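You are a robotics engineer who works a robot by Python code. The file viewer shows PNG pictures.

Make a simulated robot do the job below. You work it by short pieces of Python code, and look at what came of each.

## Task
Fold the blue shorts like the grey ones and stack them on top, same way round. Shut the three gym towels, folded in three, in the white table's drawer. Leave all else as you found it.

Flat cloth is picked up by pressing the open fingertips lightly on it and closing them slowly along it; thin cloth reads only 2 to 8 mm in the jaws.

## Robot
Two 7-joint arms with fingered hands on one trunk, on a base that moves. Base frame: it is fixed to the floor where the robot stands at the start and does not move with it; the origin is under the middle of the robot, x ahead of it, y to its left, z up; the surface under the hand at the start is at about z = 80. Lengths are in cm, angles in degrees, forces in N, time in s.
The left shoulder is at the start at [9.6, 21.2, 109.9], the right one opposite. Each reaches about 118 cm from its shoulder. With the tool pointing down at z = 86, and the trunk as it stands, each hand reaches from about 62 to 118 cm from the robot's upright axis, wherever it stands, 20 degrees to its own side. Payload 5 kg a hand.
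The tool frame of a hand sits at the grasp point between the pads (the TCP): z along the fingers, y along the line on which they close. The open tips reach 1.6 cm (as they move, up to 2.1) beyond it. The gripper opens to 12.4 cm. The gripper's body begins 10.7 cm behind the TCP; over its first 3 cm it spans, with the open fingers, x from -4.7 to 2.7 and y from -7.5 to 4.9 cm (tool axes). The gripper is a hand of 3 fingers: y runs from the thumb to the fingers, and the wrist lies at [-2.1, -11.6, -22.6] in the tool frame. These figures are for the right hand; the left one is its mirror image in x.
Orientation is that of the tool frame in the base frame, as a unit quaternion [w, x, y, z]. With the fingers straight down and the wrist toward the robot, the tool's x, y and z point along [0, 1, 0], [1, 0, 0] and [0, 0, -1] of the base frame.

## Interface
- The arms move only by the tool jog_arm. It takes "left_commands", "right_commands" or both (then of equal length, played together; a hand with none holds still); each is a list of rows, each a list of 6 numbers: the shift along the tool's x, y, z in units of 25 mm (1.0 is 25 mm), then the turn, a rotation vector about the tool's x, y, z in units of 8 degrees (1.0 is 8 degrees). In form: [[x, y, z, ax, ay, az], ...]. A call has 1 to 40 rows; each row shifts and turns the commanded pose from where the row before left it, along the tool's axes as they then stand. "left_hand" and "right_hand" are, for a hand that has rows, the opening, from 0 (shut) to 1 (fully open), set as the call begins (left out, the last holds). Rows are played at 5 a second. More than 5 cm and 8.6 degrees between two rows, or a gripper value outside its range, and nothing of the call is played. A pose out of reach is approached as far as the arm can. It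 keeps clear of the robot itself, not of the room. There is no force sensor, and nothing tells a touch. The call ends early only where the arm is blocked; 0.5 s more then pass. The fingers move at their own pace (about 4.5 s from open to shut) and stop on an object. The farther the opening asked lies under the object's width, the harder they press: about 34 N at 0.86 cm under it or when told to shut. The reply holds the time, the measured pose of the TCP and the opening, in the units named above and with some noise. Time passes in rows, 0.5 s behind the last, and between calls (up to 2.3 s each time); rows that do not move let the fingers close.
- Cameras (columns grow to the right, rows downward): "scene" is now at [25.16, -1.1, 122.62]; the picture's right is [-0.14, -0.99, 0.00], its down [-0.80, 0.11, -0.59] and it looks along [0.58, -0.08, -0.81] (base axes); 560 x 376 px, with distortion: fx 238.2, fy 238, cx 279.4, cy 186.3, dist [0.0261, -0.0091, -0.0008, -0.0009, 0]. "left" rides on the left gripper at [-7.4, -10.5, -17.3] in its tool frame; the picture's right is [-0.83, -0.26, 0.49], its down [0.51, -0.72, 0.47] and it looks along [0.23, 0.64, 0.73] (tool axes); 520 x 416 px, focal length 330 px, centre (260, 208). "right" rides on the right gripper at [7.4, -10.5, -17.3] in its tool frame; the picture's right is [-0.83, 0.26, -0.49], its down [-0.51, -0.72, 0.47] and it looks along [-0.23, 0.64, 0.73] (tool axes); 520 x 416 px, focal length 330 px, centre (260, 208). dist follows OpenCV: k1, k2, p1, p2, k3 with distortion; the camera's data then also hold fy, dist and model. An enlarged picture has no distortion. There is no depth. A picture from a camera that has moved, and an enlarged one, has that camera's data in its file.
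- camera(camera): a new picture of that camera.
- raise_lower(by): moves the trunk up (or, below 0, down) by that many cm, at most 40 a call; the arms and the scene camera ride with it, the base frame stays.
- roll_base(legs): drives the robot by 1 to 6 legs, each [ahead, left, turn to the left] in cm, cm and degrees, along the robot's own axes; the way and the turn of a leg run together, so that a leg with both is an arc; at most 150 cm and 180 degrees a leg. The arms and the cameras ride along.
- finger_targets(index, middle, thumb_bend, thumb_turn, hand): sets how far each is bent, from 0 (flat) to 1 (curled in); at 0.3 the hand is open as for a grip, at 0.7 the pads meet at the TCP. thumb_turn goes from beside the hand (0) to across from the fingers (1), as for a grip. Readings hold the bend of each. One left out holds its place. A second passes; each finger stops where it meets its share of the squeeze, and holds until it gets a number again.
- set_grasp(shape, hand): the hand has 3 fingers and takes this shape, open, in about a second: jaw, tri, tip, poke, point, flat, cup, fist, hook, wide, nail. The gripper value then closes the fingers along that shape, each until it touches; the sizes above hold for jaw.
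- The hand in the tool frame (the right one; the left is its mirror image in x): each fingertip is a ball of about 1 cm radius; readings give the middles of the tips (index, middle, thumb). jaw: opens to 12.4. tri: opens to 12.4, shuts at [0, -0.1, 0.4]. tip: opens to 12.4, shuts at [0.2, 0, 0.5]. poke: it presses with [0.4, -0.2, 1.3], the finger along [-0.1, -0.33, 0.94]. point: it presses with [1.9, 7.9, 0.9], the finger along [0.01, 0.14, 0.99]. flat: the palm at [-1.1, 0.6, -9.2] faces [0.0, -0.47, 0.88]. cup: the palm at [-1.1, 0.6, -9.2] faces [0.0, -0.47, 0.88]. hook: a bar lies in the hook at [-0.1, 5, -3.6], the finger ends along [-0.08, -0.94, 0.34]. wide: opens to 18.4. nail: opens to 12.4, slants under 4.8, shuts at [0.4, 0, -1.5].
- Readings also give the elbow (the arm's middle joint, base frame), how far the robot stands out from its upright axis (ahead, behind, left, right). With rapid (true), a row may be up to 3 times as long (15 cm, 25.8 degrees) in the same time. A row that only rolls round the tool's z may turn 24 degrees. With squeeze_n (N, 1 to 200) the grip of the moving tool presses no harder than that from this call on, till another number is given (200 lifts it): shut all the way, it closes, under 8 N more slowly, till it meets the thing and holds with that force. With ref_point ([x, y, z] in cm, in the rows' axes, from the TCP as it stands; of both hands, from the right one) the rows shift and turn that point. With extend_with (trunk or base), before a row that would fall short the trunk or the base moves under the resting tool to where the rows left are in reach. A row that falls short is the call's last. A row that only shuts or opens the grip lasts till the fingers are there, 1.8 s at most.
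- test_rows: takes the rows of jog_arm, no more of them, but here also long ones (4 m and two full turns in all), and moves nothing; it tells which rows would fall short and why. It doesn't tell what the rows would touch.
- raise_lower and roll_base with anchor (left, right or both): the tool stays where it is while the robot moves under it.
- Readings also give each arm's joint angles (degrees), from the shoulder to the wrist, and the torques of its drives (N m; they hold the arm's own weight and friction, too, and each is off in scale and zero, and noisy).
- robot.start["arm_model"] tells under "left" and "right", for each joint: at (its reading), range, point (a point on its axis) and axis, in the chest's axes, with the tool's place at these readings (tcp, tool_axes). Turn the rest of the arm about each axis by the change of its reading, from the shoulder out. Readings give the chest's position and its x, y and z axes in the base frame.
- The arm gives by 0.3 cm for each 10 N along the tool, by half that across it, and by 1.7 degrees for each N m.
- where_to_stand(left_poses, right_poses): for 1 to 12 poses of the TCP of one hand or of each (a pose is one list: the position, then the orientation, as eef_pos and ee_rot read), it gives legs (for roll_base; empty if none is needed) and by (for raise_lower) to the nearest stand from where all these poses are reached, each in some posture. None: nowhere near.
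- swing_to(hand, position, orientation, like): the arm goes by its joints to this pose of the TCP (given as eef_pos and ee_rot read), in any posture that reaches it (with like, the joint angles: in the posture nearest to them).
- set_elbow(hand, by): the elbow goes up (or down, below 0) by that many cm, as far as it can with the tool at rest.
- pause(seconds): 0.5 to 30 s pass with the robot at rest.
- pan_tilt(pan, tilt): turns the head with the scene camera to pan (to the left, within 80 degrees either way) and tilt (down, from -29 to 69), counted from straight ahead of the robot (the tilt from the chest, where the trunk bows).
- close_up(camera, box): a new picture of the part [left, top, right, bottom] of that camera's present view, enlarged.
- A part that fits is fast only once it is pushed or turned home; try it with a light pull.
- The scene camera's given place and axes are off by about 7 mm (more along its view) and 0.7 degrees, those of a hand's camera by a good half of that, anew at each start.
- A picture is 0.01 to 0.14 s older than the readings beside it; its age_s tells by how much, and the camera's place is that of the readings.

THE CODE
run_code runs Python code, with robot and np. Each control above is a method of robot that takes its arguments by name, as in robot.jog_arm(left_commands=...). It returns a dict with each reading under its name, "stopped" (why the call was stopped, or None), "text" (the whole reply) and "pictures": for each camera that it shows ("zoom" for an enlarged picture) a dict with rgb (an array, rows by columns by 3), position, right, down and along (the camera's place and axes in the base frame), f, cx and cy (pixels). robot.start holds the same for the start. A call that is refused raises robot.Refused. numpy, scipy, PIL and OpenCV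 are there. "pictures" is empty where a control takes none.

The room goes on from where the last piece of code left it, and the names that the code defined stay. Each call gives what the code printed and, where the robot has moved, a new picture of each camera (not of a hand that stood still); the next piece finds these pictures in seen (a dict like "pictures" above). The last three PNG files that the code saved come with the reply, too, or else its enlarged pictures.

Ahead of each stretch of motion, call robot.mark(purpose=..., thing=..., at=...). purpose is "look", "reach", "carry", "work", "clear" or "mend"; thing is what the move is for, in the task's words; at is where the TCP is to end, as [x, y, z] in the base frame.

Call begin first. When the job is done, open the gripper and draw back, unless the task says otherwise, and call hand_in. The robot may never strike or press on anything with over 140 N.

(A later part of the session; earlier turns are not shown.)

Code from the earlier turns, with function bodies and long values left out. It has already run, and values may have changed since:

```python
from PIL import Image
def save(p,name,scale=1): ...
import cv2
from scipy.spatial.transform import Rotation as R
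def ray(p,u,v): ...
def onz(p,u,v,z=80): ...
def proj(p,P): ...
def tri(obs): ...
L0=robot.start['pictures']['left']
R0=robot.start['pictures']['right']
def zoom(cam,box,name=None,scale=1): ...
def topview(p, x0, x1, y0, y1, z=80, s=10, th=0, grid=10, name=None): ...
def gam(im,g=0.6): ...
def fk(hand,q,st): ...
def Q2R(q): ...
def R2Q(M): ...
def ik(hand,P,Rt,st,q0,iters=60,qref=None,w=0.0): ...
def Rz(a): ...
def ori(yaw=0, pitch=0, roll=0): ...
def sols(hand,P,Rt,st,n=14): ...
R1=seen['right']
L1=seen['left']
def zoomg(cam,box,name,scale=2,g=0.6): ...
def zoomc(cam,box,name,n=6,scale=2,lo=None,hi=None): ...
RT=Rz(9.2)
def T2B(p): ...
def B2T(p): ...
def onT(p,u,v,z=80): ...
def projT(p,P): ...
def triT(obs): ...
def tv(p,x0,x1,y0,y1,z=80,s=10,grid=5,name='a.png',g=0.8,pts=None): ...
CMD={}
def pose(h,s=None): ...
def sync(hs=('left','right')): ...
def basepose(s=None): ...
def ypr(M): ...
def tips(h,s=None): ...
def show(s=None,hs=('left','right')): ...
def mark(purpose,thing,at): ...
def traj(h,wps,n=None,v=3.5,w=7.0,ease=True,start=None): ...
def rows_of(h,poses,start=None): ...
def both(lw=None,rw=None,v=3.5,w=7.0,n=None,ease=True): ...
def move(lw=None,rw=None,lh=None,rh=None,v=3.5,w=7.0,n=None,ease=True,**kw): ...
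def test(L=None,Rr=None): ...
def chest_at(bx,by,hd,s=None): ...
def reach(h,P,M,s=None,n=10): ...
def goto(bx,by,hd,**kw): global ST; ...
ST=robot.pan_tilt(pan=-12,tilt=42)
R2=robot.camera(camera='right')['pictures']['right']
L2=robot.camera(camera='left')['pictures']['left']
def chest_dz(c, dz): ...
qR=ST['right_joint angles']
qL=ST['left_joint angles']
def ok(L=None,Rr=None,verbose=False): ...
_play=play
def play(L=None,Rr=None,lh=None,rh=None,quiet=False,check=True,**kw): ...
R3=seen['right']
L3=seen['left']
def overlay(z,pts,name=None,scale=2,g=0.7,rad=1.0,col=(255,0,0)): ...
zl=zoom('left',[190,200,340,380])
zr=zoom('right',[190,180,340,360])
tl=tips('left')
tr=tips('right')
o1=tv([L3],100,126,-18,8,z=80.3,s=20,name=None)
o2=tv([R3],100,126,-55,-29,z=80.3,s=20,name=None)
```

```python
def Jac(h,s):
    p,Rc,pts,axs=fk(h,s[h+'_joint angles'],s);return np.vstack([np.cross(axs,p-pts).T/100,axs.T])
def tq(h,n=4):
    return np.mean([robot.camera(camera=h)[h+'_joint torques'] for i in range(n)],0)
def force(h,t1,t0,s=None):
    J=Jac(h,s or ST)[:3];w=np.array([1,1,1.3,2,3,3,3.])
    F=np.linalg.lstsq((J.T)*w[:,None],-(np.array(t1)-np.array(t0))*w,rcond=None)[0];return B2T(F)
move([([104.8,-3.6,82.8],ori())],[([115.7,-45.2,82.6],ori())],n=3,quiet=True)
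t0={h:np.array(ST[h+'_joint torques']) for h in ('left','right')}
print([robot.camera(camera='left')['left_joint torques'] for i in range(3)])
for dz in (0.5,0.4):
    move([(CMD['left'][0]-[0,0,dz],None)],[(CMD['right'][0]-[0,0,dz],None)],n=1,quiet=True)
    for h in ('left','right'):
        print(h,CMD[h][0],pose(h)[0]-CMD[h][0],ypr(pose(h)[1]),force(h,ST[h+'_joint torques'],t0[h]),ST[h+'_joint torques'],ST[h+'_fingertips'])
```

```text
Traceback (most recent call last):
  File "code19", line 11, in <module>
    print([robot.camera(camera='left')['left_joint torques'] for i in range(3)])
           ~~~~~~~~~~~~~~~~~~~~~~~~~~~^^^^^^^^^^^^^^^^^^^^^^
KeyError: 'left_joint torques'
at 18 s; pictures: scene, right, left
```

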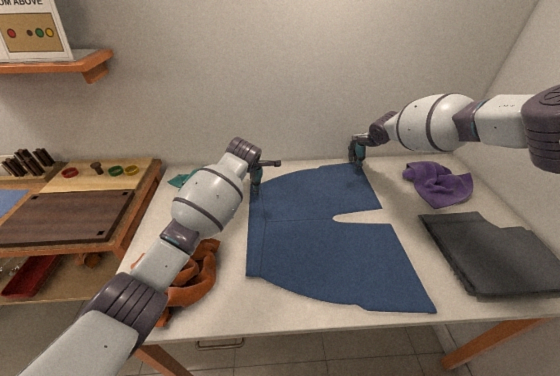

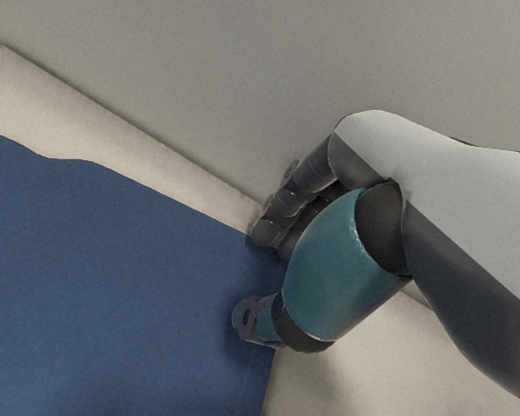

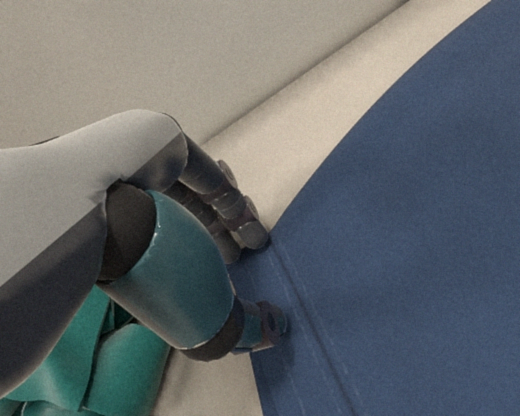

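```python
def rep(hs=('left','right')):
    for h in hs:
        print(h,CMD[h][0],'err',pose(h)[0]-CMD[h][0],ypr(pose(h)[1]),'F',force(h,ST[h+'_joint torques'],t0[h]).round(1),ST[h+'_joint torques'],ST[h+'_fingertips'],ST[h+'_finger_gap'])
rep()
for dz in (0.7,0.4):
    move([(CMD['left'][0]-[0,0,dz],None)],[(CMD['right'][0]-[0,0,dz],None)],n=2,quiet=True);rep()
```

```text
left [104.8  -3.6  82.8] err [0.07 0.06 0.05] [0.13 0.01 0.16] F [0. 0. 0.] [56.18, -8.26, 10.82, 9.5, -0.09, 1.94, 0.41] [[-0.88, 2.99, 0.58], [1.52, 3.12, 0.52], [0.06, -3.1, 0.37]] 4.0
right [115.7 -45.2  82.6] err [0.03 0.03 0.04] [0.13 0.17 0.15] F [0. 0. 0.] [44.47, -1.54, 11.79, -5.17, 0.05, 1.14, -0.1] [[0.83, 2.93, 0.56], [-1.49, 3.0, 0.52], [0.04, -3.12, 0.33]] 3.94
left [104.8  -3.6  82.1] err [0.02 0.08 0.07] [0.13 0.01 0.16] F [ 1.1 -0.2 -0.2] [55.59, -7.28, 9.82, 9.91, -0.12, 1.88, 0.51] [[-0.88, 2.99, 0.58], [1.52, 3.12, 0.52], [0.06, -3.1, 0.37]] 4.01
right [115.7 -45.2  81.9] err [-0.05  0.01  0.08] [0.13 0.17 0.15] F [0.1 0.2 0.2] [44.62, -1.21, 11.09, -5.25, 0.09, 1.03, -0.18] [[0.83, 2.93, 0.56], [-1.49, 3.0, 0.52], [0.04, -3.12, 0.33]] 3.94
left [104.8  -3.6  81.7] err [0.04 0.08 0.35] [ 0.13 -0.    0.  ] F [ 2.5 -0.2  5.3] [50.51, -6.94, 8.57, 7.11, 0.26, 0.88, 0.46] [[-0.88, 2.99, 0.58], [1.52, 3.12, 0.52], [0.06, -3.1, 0.37]] 4.01
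right [115.7 -45.2  81.5] err [-0.04  0.04  0.06] [0.13 0.17 0.15] F [ 1.3 -0.3 -1.4] [45.43, -1.24, 11.78, -4.86, 0.07, 1.11, -0.08] [[0.83, 2.93, 0.56], [-1.49, 3.0, 0.52], [0.04, -3.12, 0.33]] 3.94
at 20 s; pictures: scene, right, left
```

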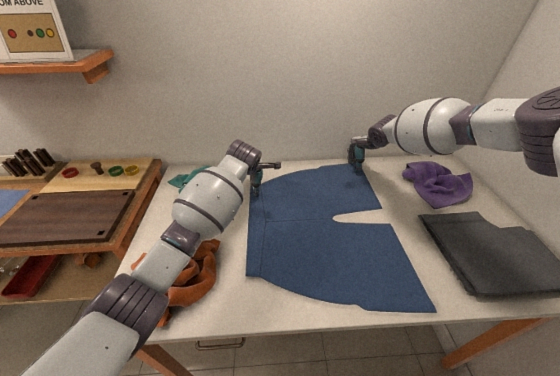

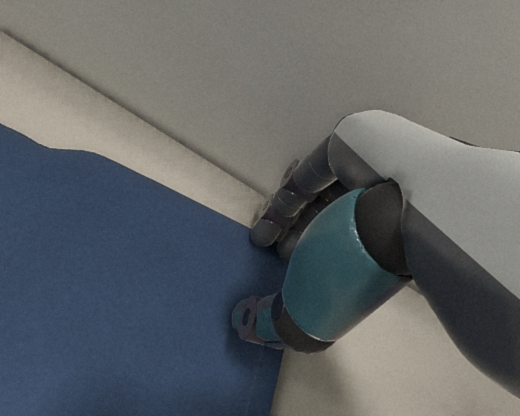

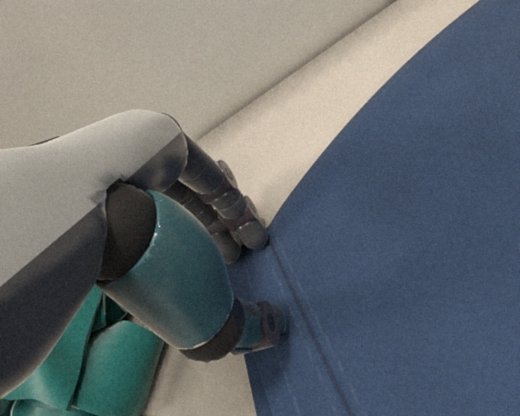

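```python
move([([104.8,-3.6,81.62],ori(0,1.7))],[([115.7,-45.2,81.1],ori(0,1.9))],n=2,quiet=True);rep()
if pose('right')[0][2]-CMD['right'][0][2]<0.2:
    move(None,[([115.7,-45.2,80.8],None)],n=1,quiet=True);rep()
```

```text
left [104.8   -3.6   81.62] err [-0.1   0.04  0.47] [-0.11  1.37 -0.19] F [1.9 0.9 7.5] [47.76, -7.76, 8.1, 6.75, 0.22, 0.97, 0.33] [[-0.83, 2.96, 0.54], [1.48, 3.02, 0.54], [0.1, -3.23, 0.32]] 4.06
right [115.7 -45.2  81.1] err [-0.11  0.06  0.36] [0.13 1.95 0.  ] F [-1.   0.1  4.8] [40.97, -0.55, 9.87, -4.72, 0.24, 0.54, -0.22] [[0.83, 2.93, 0.56], [-1.49, 3.0, 0.52], [0.04, -3.12, 0.33]] 3.94
at 21 s; pictures: scene
```

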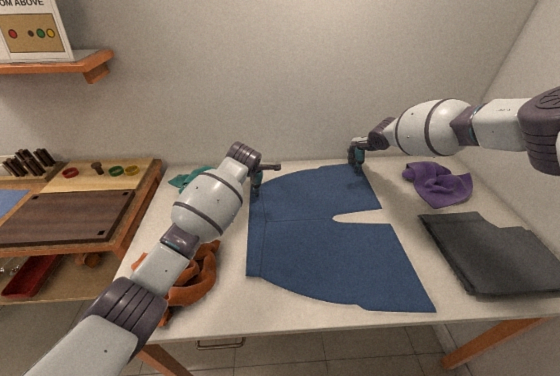

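```python
play([CMD['left']]*9,[CMD['right']]*9,lh=0,rh=0,check=False);rep()
zl=zoomg('left',[190,200,340,380],'a.png',1.5,.7);zr=zoomg('right',[190,180,340,360],'b.png',1.5,.7)
```

```text
t 23.3 stopped None base [15.98 -9.25  8.6 ] chest [ 19.91  -8.56 128.54]
  left [104.67  -3.65  81.97] ypr [-0.   1.5 -0.4] gap 0.3 err [-0.13 -0.05  0.35] elbow [54. 20. 97.] q [ 70   5 -44  72  14 -71  32]
  right [115.57 -45.07  81.43] ypr [-0.   2.1  0.2] gap 0.0 err [-0.13  0.13  0.33] elbow [ 66. -55. 125.] q [-66 136  52  58  86 -22  38]
left [104.8   -3.6   81.62] err [-0.13 -0.05  0.35] [-0.02  1.52 -0.37] F [ 2.4 -2.   4.4] [49.94, -4.15, 8.88, 7.64, -0.38, 1.08, 0.44] [[-0.92, 0.18, 0.46], [1.49, 0.07, 0.28], [-0.04, -2.07, 0.18]] 0.3
right [115.7 -45.2  81.1] err [-0.13  0.13  0.33] [-0.03  2.13  0.15] F [-0.8  1.8  1.8] [42.88, -2.23, 10.94, -6.37, 0.13, 0.46, -0.37] [[0.82, 0.5, 0.61], [-1.57, 0.09, 0.18], [0.13, -1.32, 0.33]] 0.0
at 23 s; pictures: scene, right, left, a.png, b.png
```

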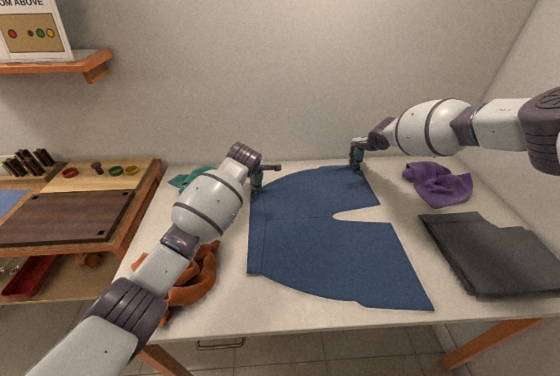

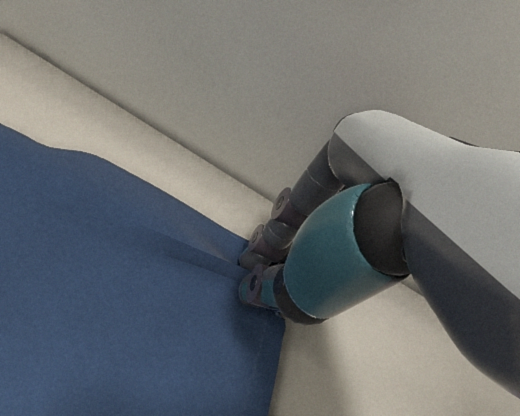

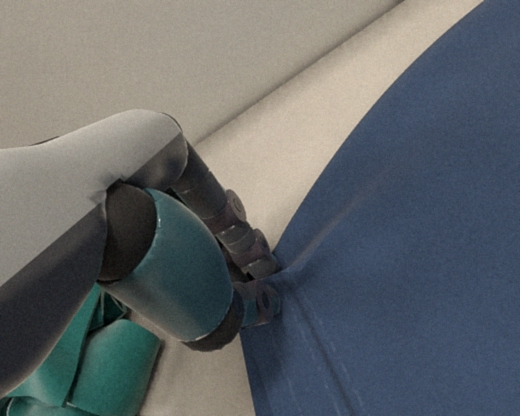

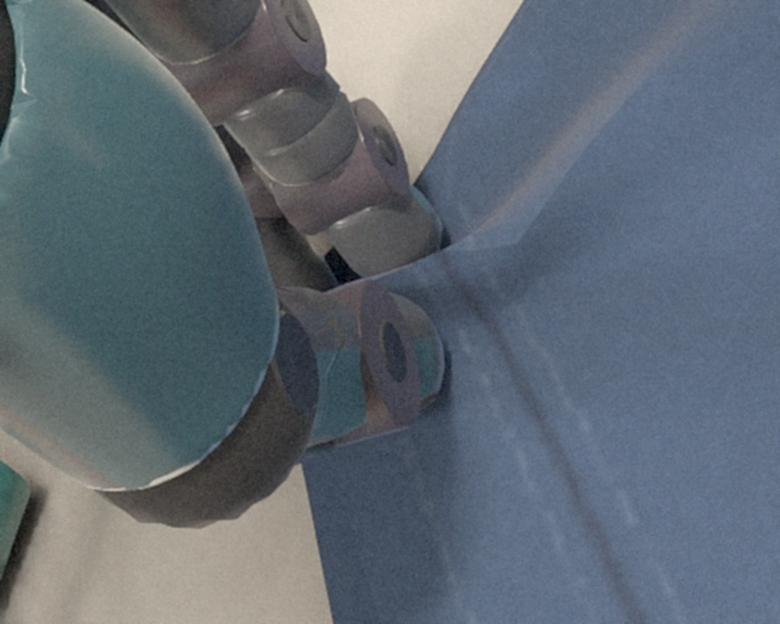

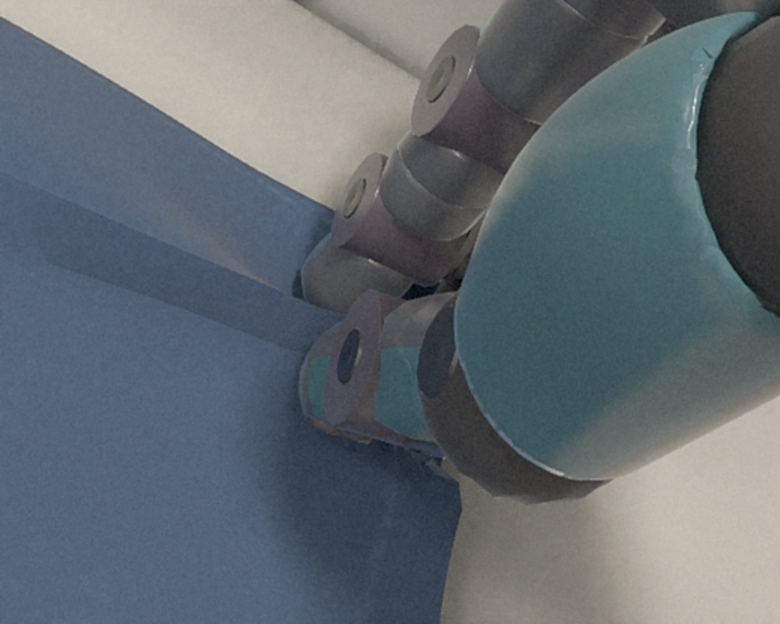

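```python
mark('work','blue shorts',[66,-45.2,84])
move([([103.5,-3.6,84.5],ori(0,4)),([98,-3.6,89.5],ori(0,12)),([91,-3.6,92.5],ori(0,20))],
     [([113.5,-45.2,85],ori(0,4)),([103,-45.2,94.5],ori(0,12)),([91,-45.2,100],ori(0,20))],v=2.5)
zs=zoom('scene',[215,120,455,320],'a.png',2)
```

```text
t 26.8 stopped None base [15.99 -9.25  8.6 ] chest [ 20.09  -8.6  128.46]
  left [91.02 -3.58 92.49] ypr [ 0.2 19.9 -0. ] gap 0.0 err [ 0.02  0.02 -0.01] elbow [45. 27. 90.] q [ 58  16 -45 111  -1 -78  42]
  right [ 90.98 -45.16 100.11] ypr [-0.1 20.  -0.2] gap 0.0 err [-0.02  0.04  0.11] elbow [ 40. -75. 129.] q [-39  96  48 121  26 -45  77]
at 27 s; pictures: scene, right, left, a.png
```

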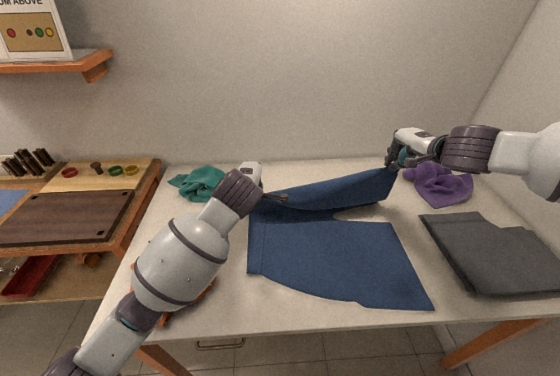

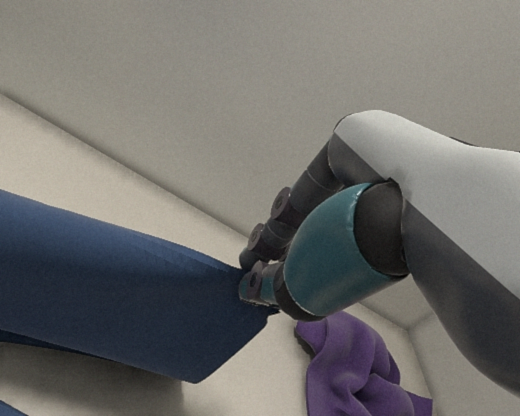

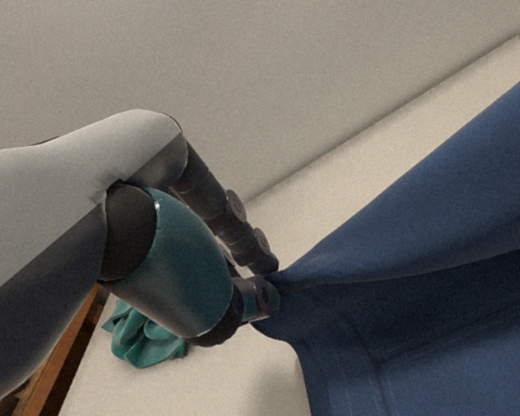

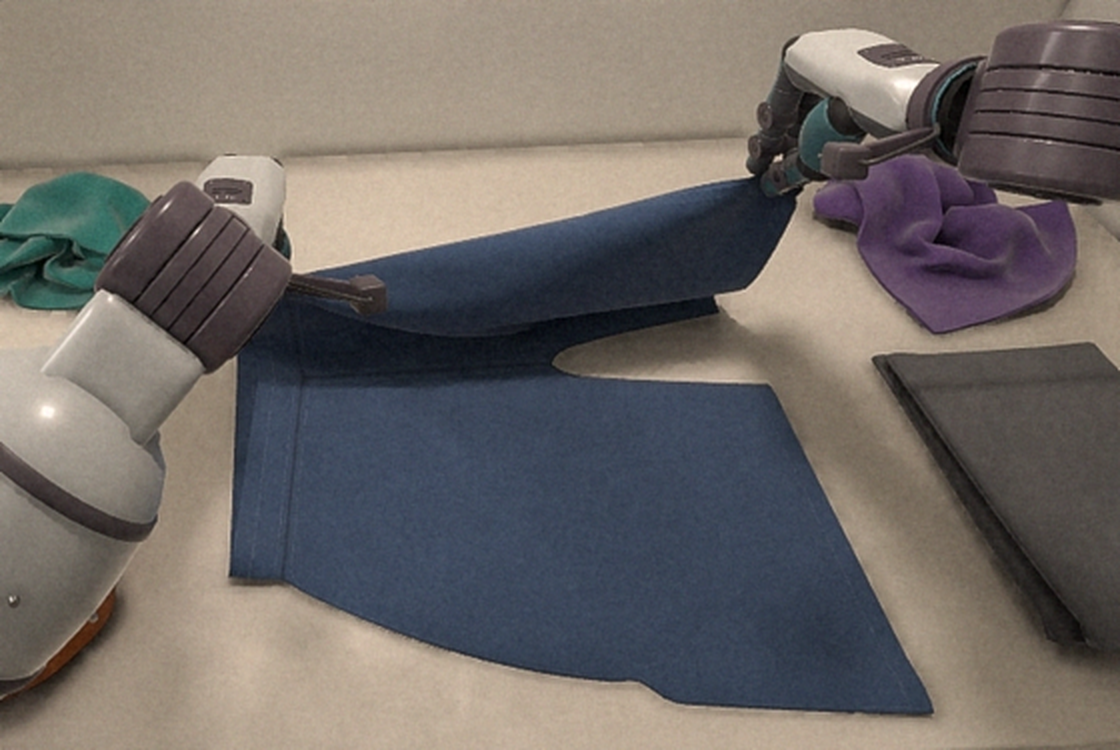

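```python
Rn=seen['right'];Ln=seen['left']
print(triT([(zs,750/2,287/2),(Rn,197,382)]))
print('inner hem',onT(zs,718/2,312/2,80.3),'crotch',onT(zs,555/2,362/2,80.3),'near inner',onT(zs,770/2,385/2,80.3),'near hem',onT(zs,932/2,712/2,80.3),'near waist',onT(zs,231/2,577/2,80.5))
zoomc('scene',[340,155,420,225],'a.png',n=3);zoomc('right',[0,230,300,416],'b.png',n=3);zoomc('left',[230,200,520,416],'c.png',n=3)
```

```text
(array([ 90.04, -46.12,  88.8 ]), array([0.45, 0.45]))
inner hem [ 95.51 -47.22  80.3 ] crotch [ 90.11 -29.87  80.3 ] near inner [ 86.28 -48.6   80.3 ] near hem [ 58.23 -48.1   80.3 ] near waist [70.55 -0.89 80.5 ]
at 28 s; pictures: a.png, b.png, c.png
```

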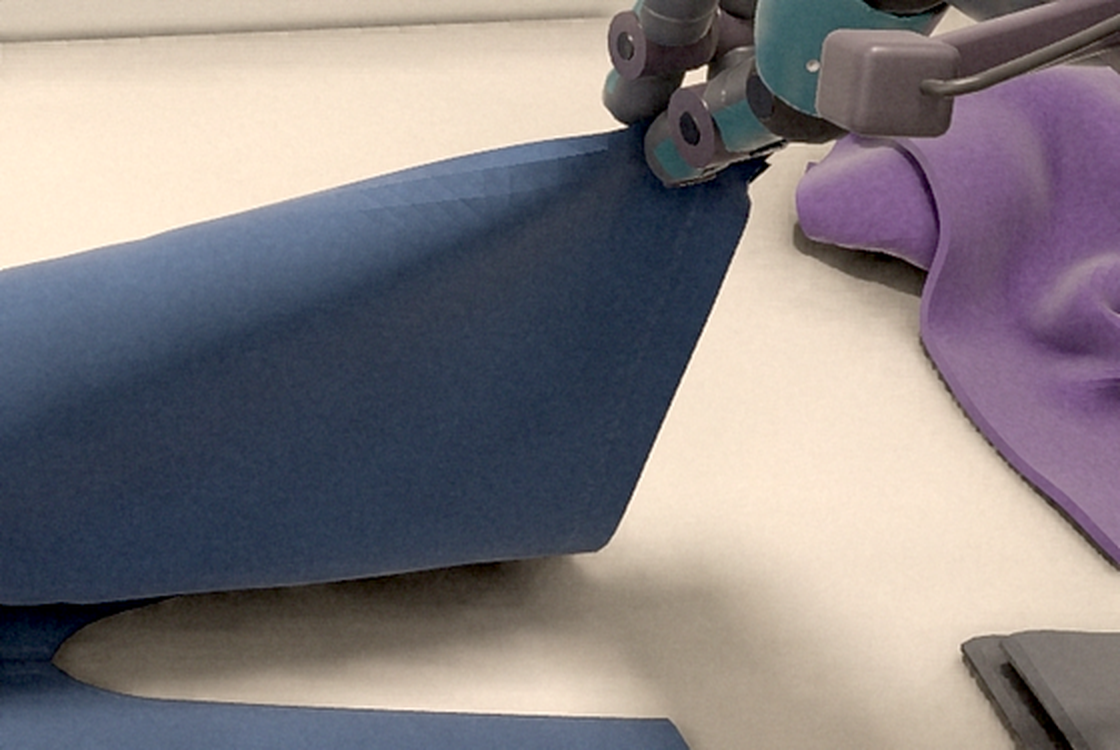

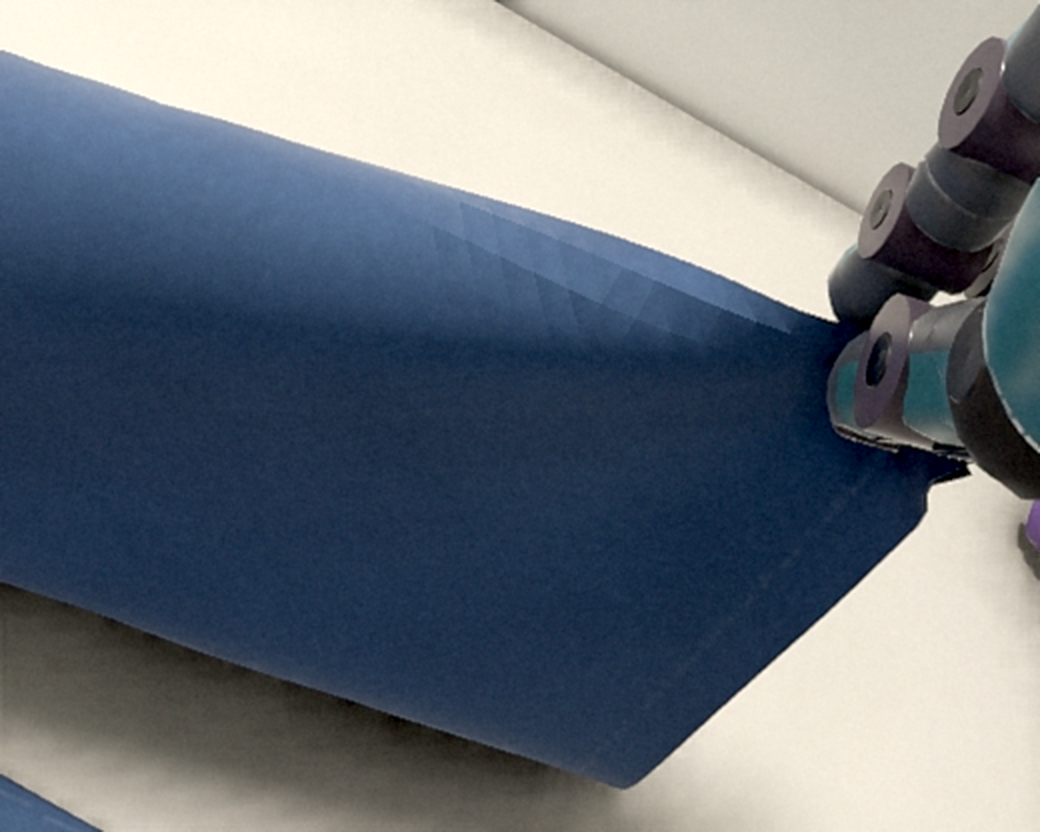

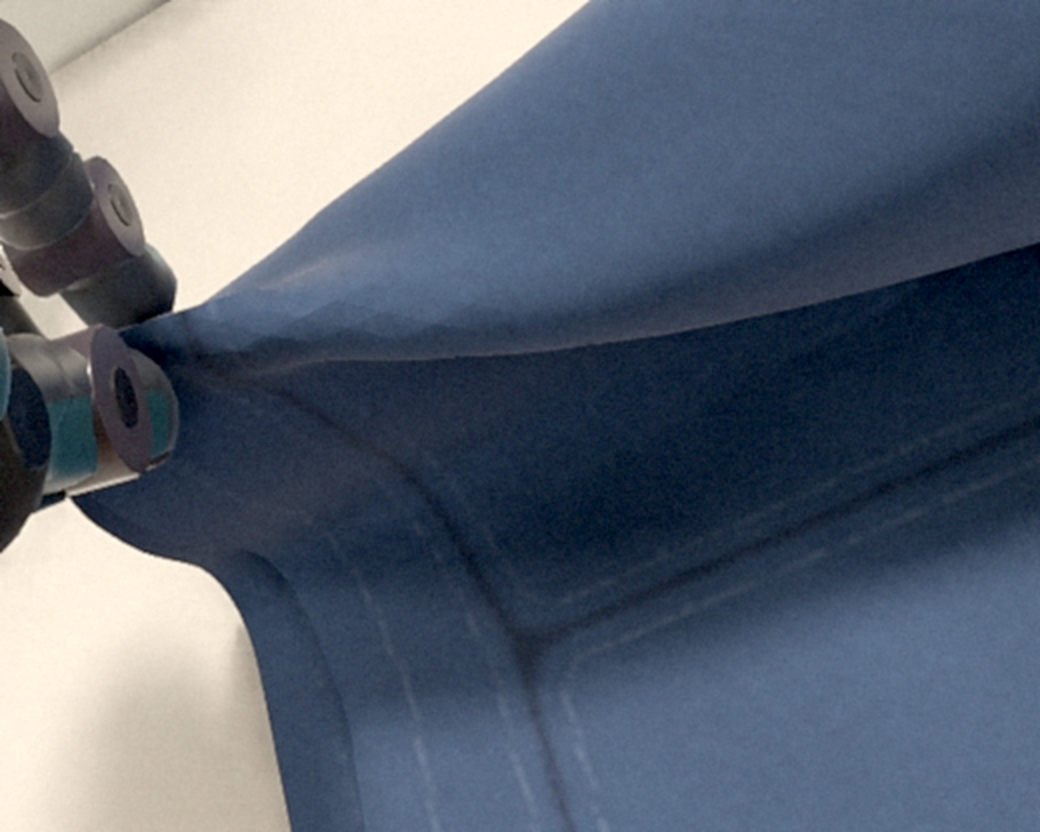

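```python
move([([84,-3.6,91.5],ori(0,32)),([78.5,-3.6,86.5],ori(0,42))],
     [([78,-45.2,98],ori(0,32)),([68,-45.2,88],ori(0,42))],v=2.5)
zs=zoom('scene',[215,150,455,340],'a.png',2)
```

```text
t 31.1 stopped None base [15.99 -9.25  8.6 ] chest [ 20.11  -8.59 128.48]
  left [78.53 -3.61 86.45] ypr [ 0.  41.7  0.2] gap 0.0 err [ 0.03 -0.01 -0.05] elbow [27. 31. 84.] q [ 36  24 -52 123 -38 -60  60]
  right [ 68.01 -45.11  87.98] ypr [-0.1 42.  -0.1] gap 0.0 err [ 0.01  0.09 -0.02] elbow [ 12. -73. 113.] q [-37  59  16 137 -51 -42 104]
at 31 s; pictures: scene, right, left, a.png
```

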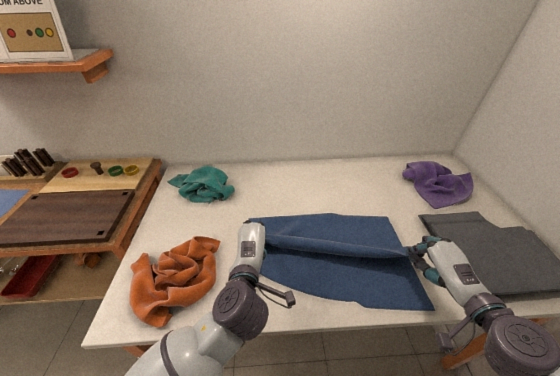

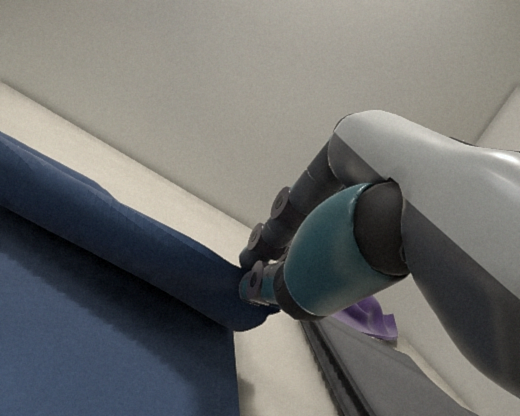

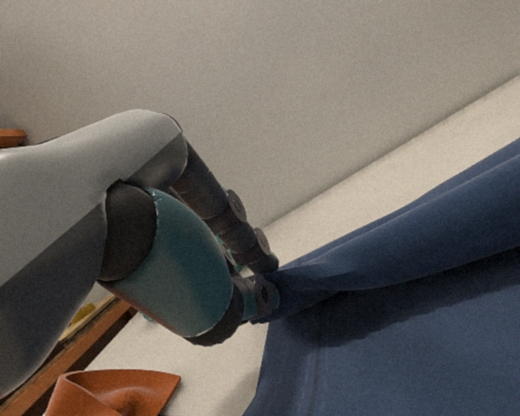

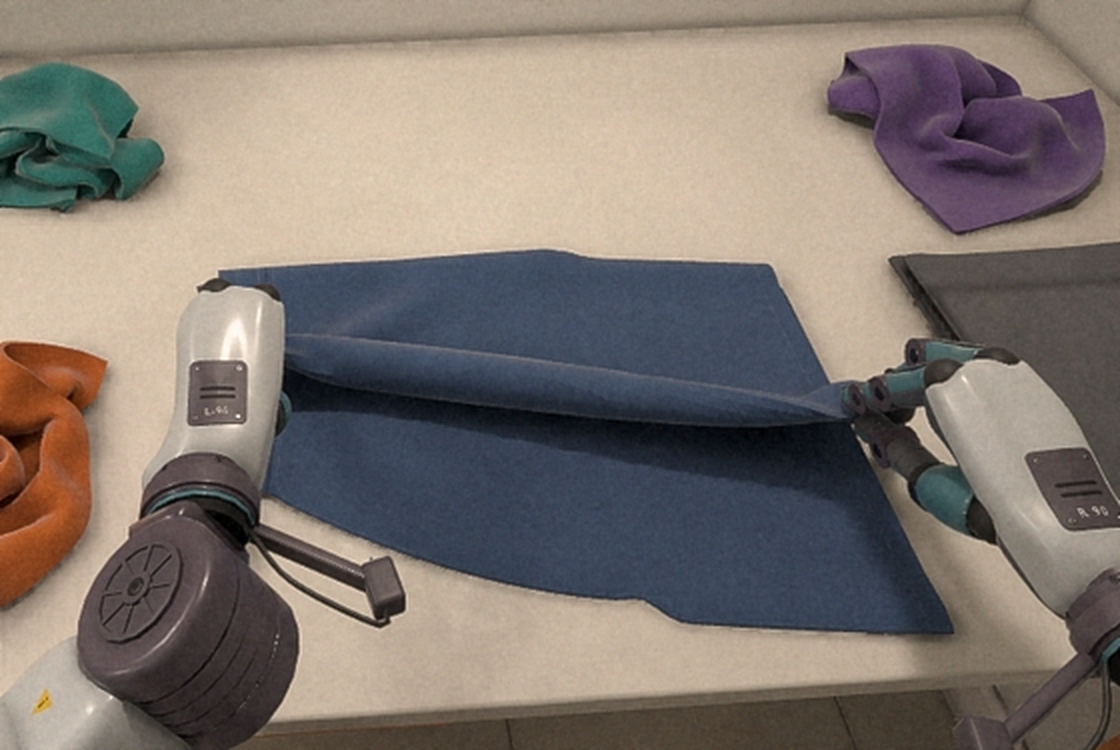

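```python
zs=zoom('scene',[225,190,445,320])
tv([zs],50,100,-58,8,z=80.6,s=16,name='a.png')
zoomc('scene',[370,205,450,285],'b.png',n=3)
```

```text
at 31 s; pictures: a.png, b.png
```

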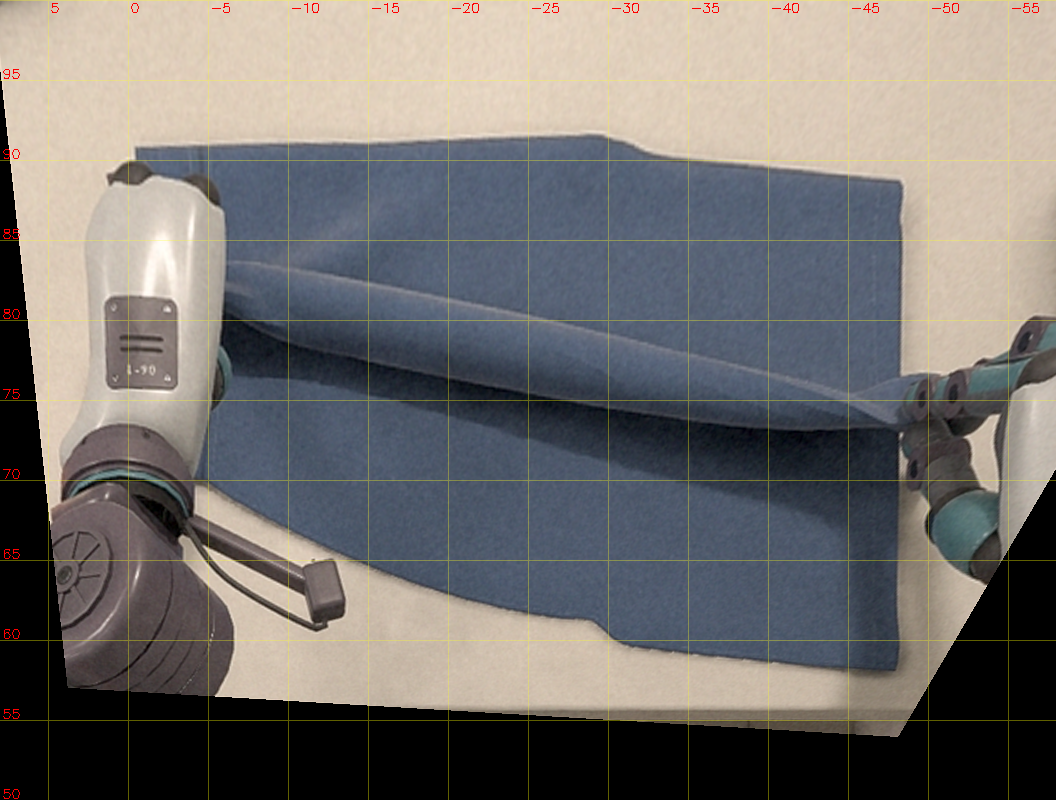

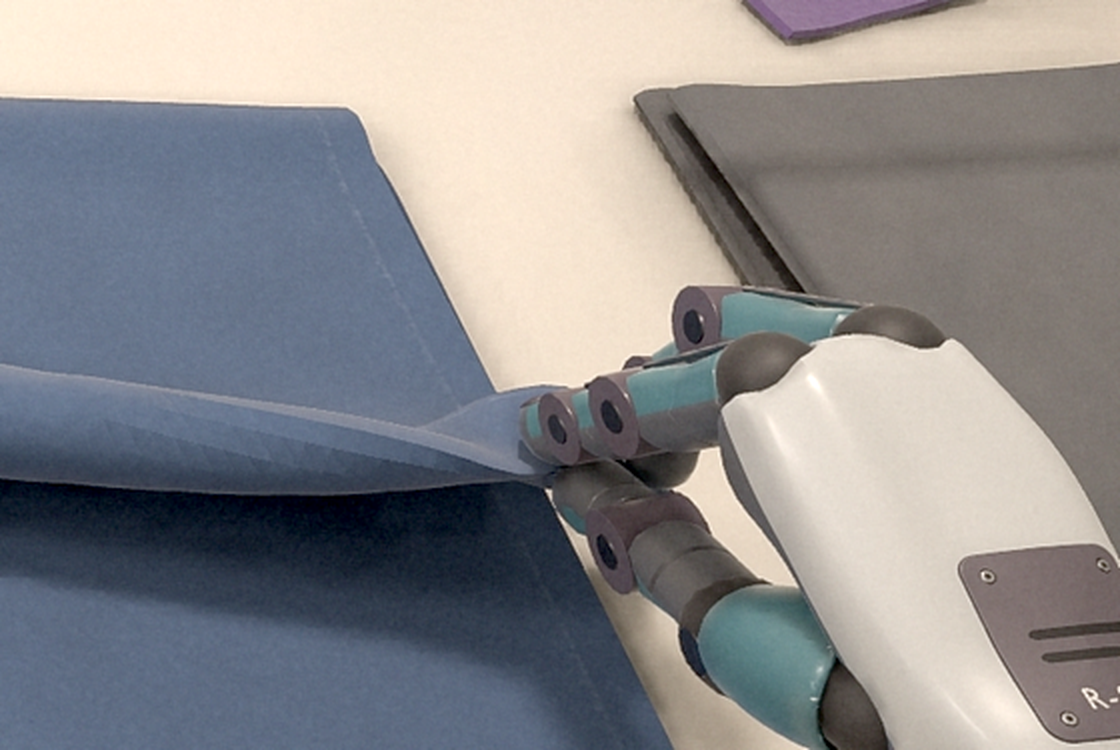

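```python
move([([76.8,-3.6,84.2],ori(0,40))],[([65.2,-45.3,83.8],ori(0,40))],v=1.5)
mark('clear','blue shorts',[58,-45.3,96])
L,Rr=both([([77.3,-3.6,85.7],None)],[([65.7,-45.3,85.3],None)],n=7,ease=False)
play(L,Rr,lh=0.38,rh=0.38,quiet=True)
move([([73.5,-3.6,89.5],ori(0,36)),([72,-3.6,95],ori(0,25))],[([62,-45.3,89],ori(0,36)),([62,-45.3,95],ori(0,25))],v=2.2)
zs=zoom('scene',[215,150,455,340],'a.png',2)
```

```text
t 32.4 stopped None base [15.99 -9.25  8.6 ] chest [ 20.13  -8.59 128.48]
  left [76.84 -3.6  84.12] ypr [ 0.1 39.8 -0.3] gap 0.0 err [ 0.04 -0.   -0.08] elbow [26. 32. 84.] q [ 34  25 -52 123 -39 -60  61]
  right [ 65.27 -45.18  83.74] ypr [-0.1 40.  -0. ] gap 0.0 err [ 0.07  0.12 -0.06] elbow [ 10. -72. 112.] q [-37  56  12 135 -56 -40 107]
right hand would fall short: row 4, 5, 6 (row 4: joint 4 at its end (1 is at the shoulder); short by 2.4 cm and 5.0 degrees; no clear posture reaches the last pose from here; it does with the base 0.0 cm ahead and 10.0 to the left; it does with the tool turned by [16.0, 24.0, 9.0] degrees about the base axes; with extend_with the robot looks for a place from which the rows are in reach)
Traceback (most recent call last):
  File "code27", line 6, in <module>
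    move([([73.5,-3.6,89.5],ori(0,36)),([72,-3.6,95],ori(0,25))],[([62,-45.3,89],ori(0,36)),([62,-45.3,95],ori(0,25))],v=2.2)
    ~~~~^^^^^^^^^^^^^^^^^^^^^^^^^^^^^^^^^^^^^^^^^^^^^^^^^^^^^^^^^^^^^^^^^^^^^^^^^^^^^^^^^^^^^^^^^^^^^^^^^^^^^^^^^^^^^^^^^^^^^
  File "code12", line 79, in move
    L,Rr=both(lw,rw,v,w,n,ease);return play(L,Rr,lh,rh,**kw)
                                       ~~~~^^^^^^^^^^^^^^^^^
  File "code17", line 13, in play
    if check and (L or Rr) and not ok(L,Rr): raise RuntimeError('out of reach')
                                             ^^^^^^^^^^^^^^^^^^^^^^^^^^^^^^^^^^
RuntimeError: out of reach
at 34 s; pictures: scene, right, left
```

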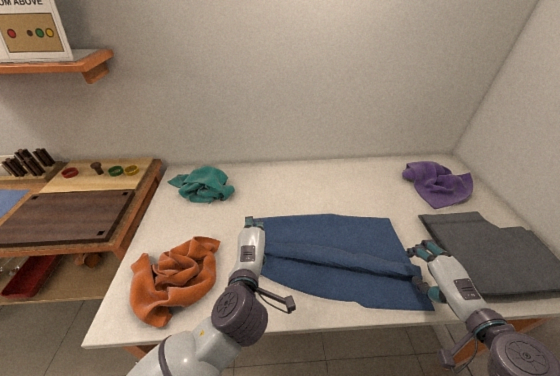

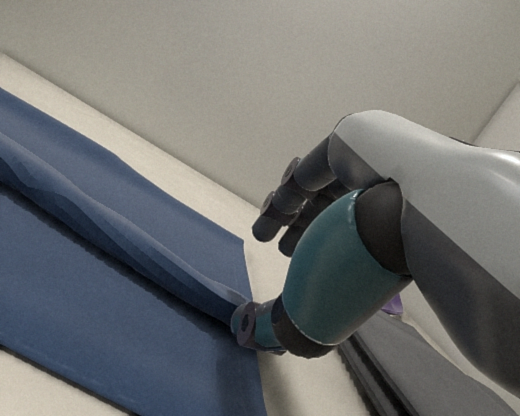

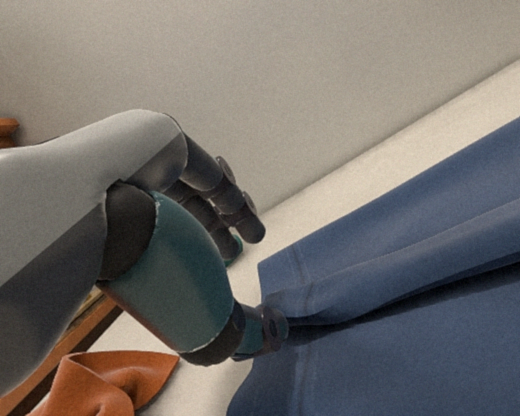

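```python
show();print(tips('left'),tips('right'))
zs=zoomc('scene',[235,200,445,320],'a.png',n=3)
zoomc('right',[120,200,340,400],'b.png',n=3,scale=1.5);zoomc('left',[200,200,420,400],'c.png',n=3,scale=1.5)
```

```text
t 34.2 stopped None base [15.99 -9.25  8.6 ] chest [ 20.07  -8.57 128.58]
  left [77.3  -3.59 85.64] ypr [ 0.1 39.8 -0.3] gap 4.88 err [-0.    0.01 -0.06] elbow [27. 32. 84.] q [ 35  25 -52 124 -37 -61  60]
  right [ 65.67 -45.19  85.25] ypr [-0.2 39.9  0.1] gap 4.72 err [-0.03  0.11 -0.05] elbow [ 11. -73. 113.] q [-39  57  14 136 -54 -40 106]
[[80.21 -4.38 87.47]
 [80.31 -1.99 87.46]
 [74.79 -3.6  83.14]] [[ 68.53 -44.27  86.93]
 [ 68.51 -46.71  87.08]
 [ 63.33 -45.11  82.85]]
at 34 s; pictures: a.png, b.png, c.png
```

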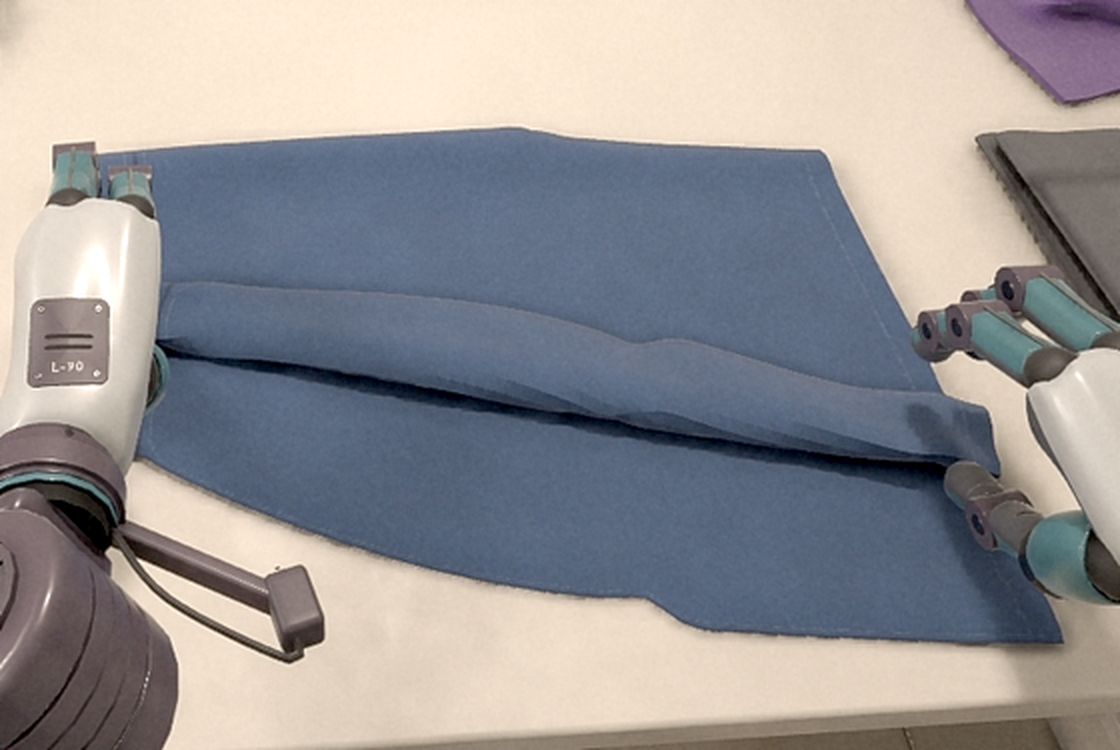

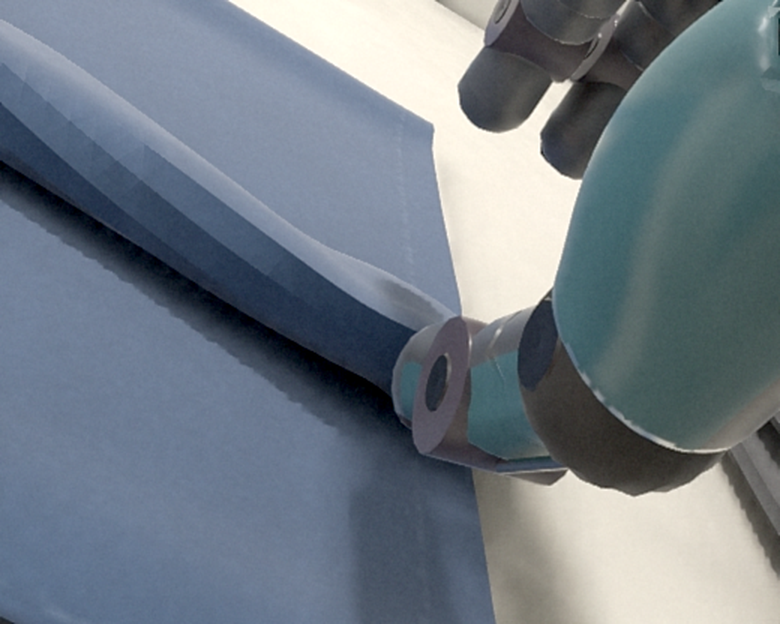

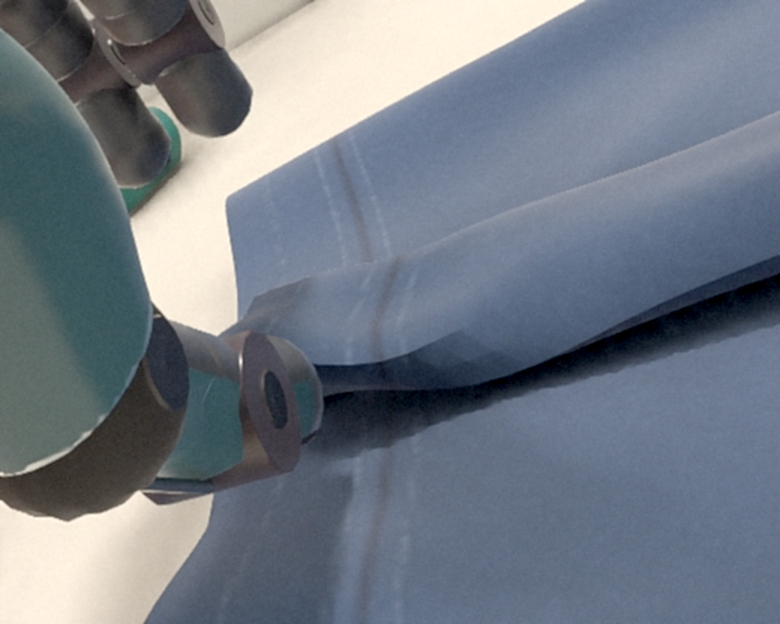

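```python
mark('mend','blue shorts',[68,-44,89])
move([([76,-3.6,87],ori(0,33)),([78,-5,90],ori(0,3))],[([64.3,-45.3,86.5],ori(0,30)),([67,-43.5,90],ori(0,3))],v=2.2)
zs=zoomc('scene',[235,200,445,320],'a.png',n=3)
```

```text
t 36.1 stopped None base [15.99 -9.25  8.6 ] chest [ 20.08  -8.58 128.46]
  left [77.95 -4.93 89.97] ypr [-0.   2.9 -0.1] gap 4.87 err [-0.05  0.07 -0.03] elbow [42. 25. 87.] q [ 52  14 -44 121   6 -99  40]
  right [ 67.   -43.37  90.04] ypr [0.1 2.8 0. ] gap 4.72 err [-0.    0.13  0.04] elbow [ 25. -77. 123.] q [-49  77  47 142  30 -56  66]
at 36 s; pictures: scene, right, left, a.png
```

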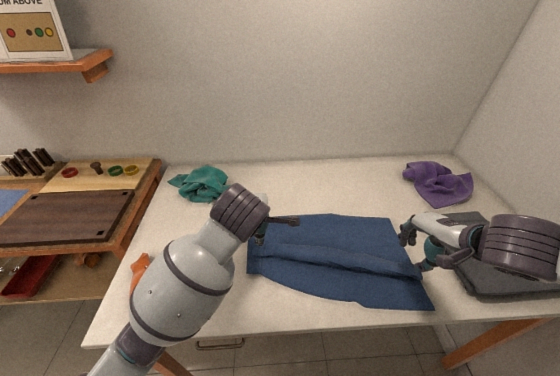

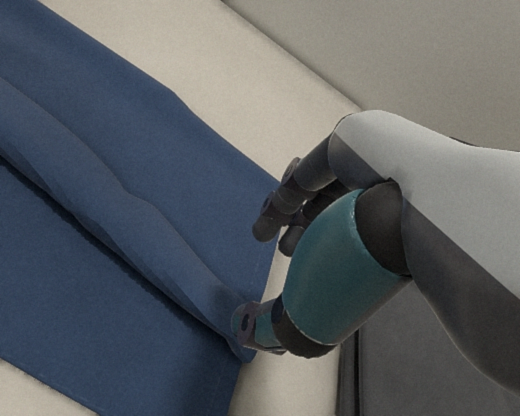

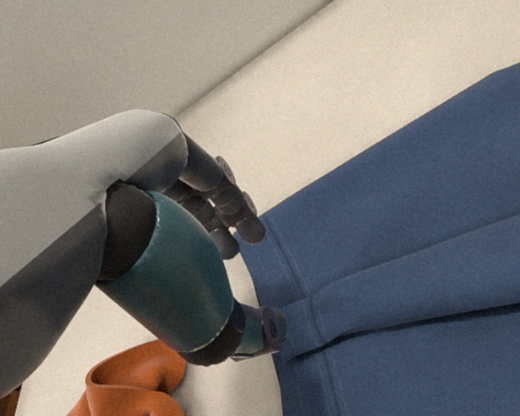

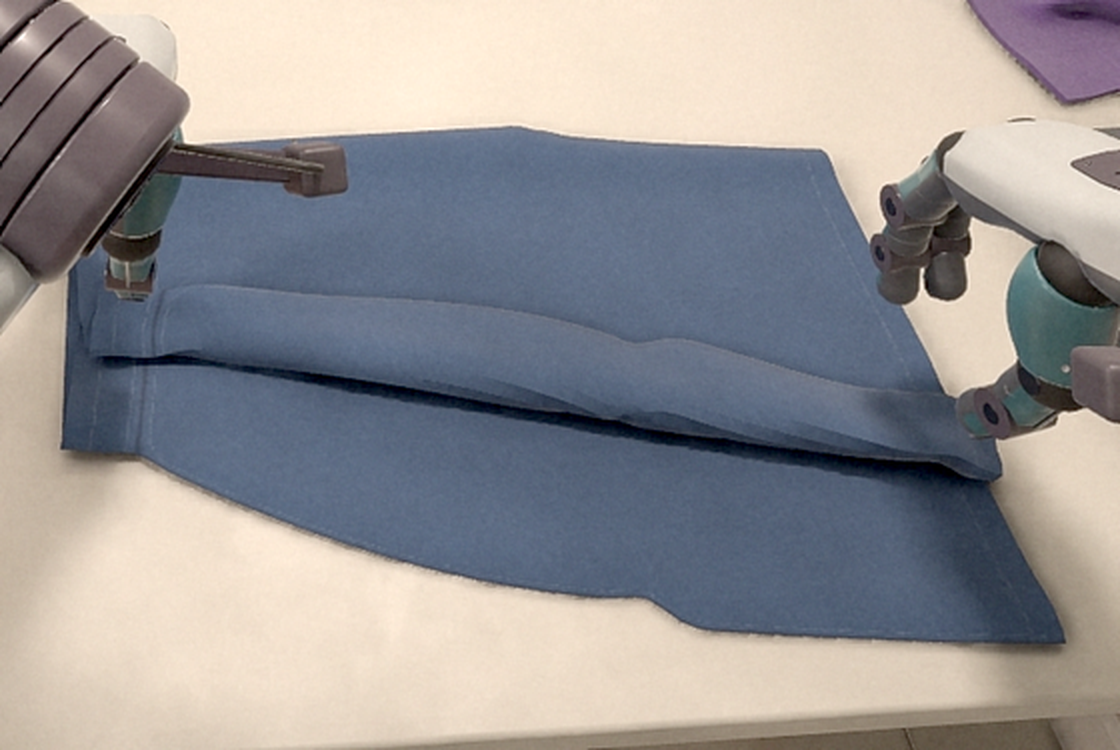

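```python
Rn=seen['right'];Ln=seen['left']
zr=zoomc('right',[60,140,300,380],'b.png',n=3,scale=2);zl=zoomc('left',[240,230,440,400],'c.png',n=3,scale=2)
print('notch',triT([(zs,640/2,341/2),(Rn,128,193)]))
print('crotch',triT([(zs,520/2,127/2),(Rn,175,91)]))
print('inner hem',onT(zs,822/2,150/2,81))
print('waist flap edge',triT([(zs,170/2,291/2),(Ln,312,295)]))
tv([zs],50,100,-58,8,z=82,s=16,name='a.png')
```

```text
notch (array([ 73.97, -32.35,  81.41]), array([0.46, 0.46]))
crotch (array([ 90.69, -29.43,  80.77]), array([0.27, 0.27]))
inner hem [ 87.74 -48.33  81.  ]
waist flap edge (array([78.27, -6.53, 83.25]), array([0.22, 0.22]))
at 36 s; pictures: b.png, c.png, a.png
```

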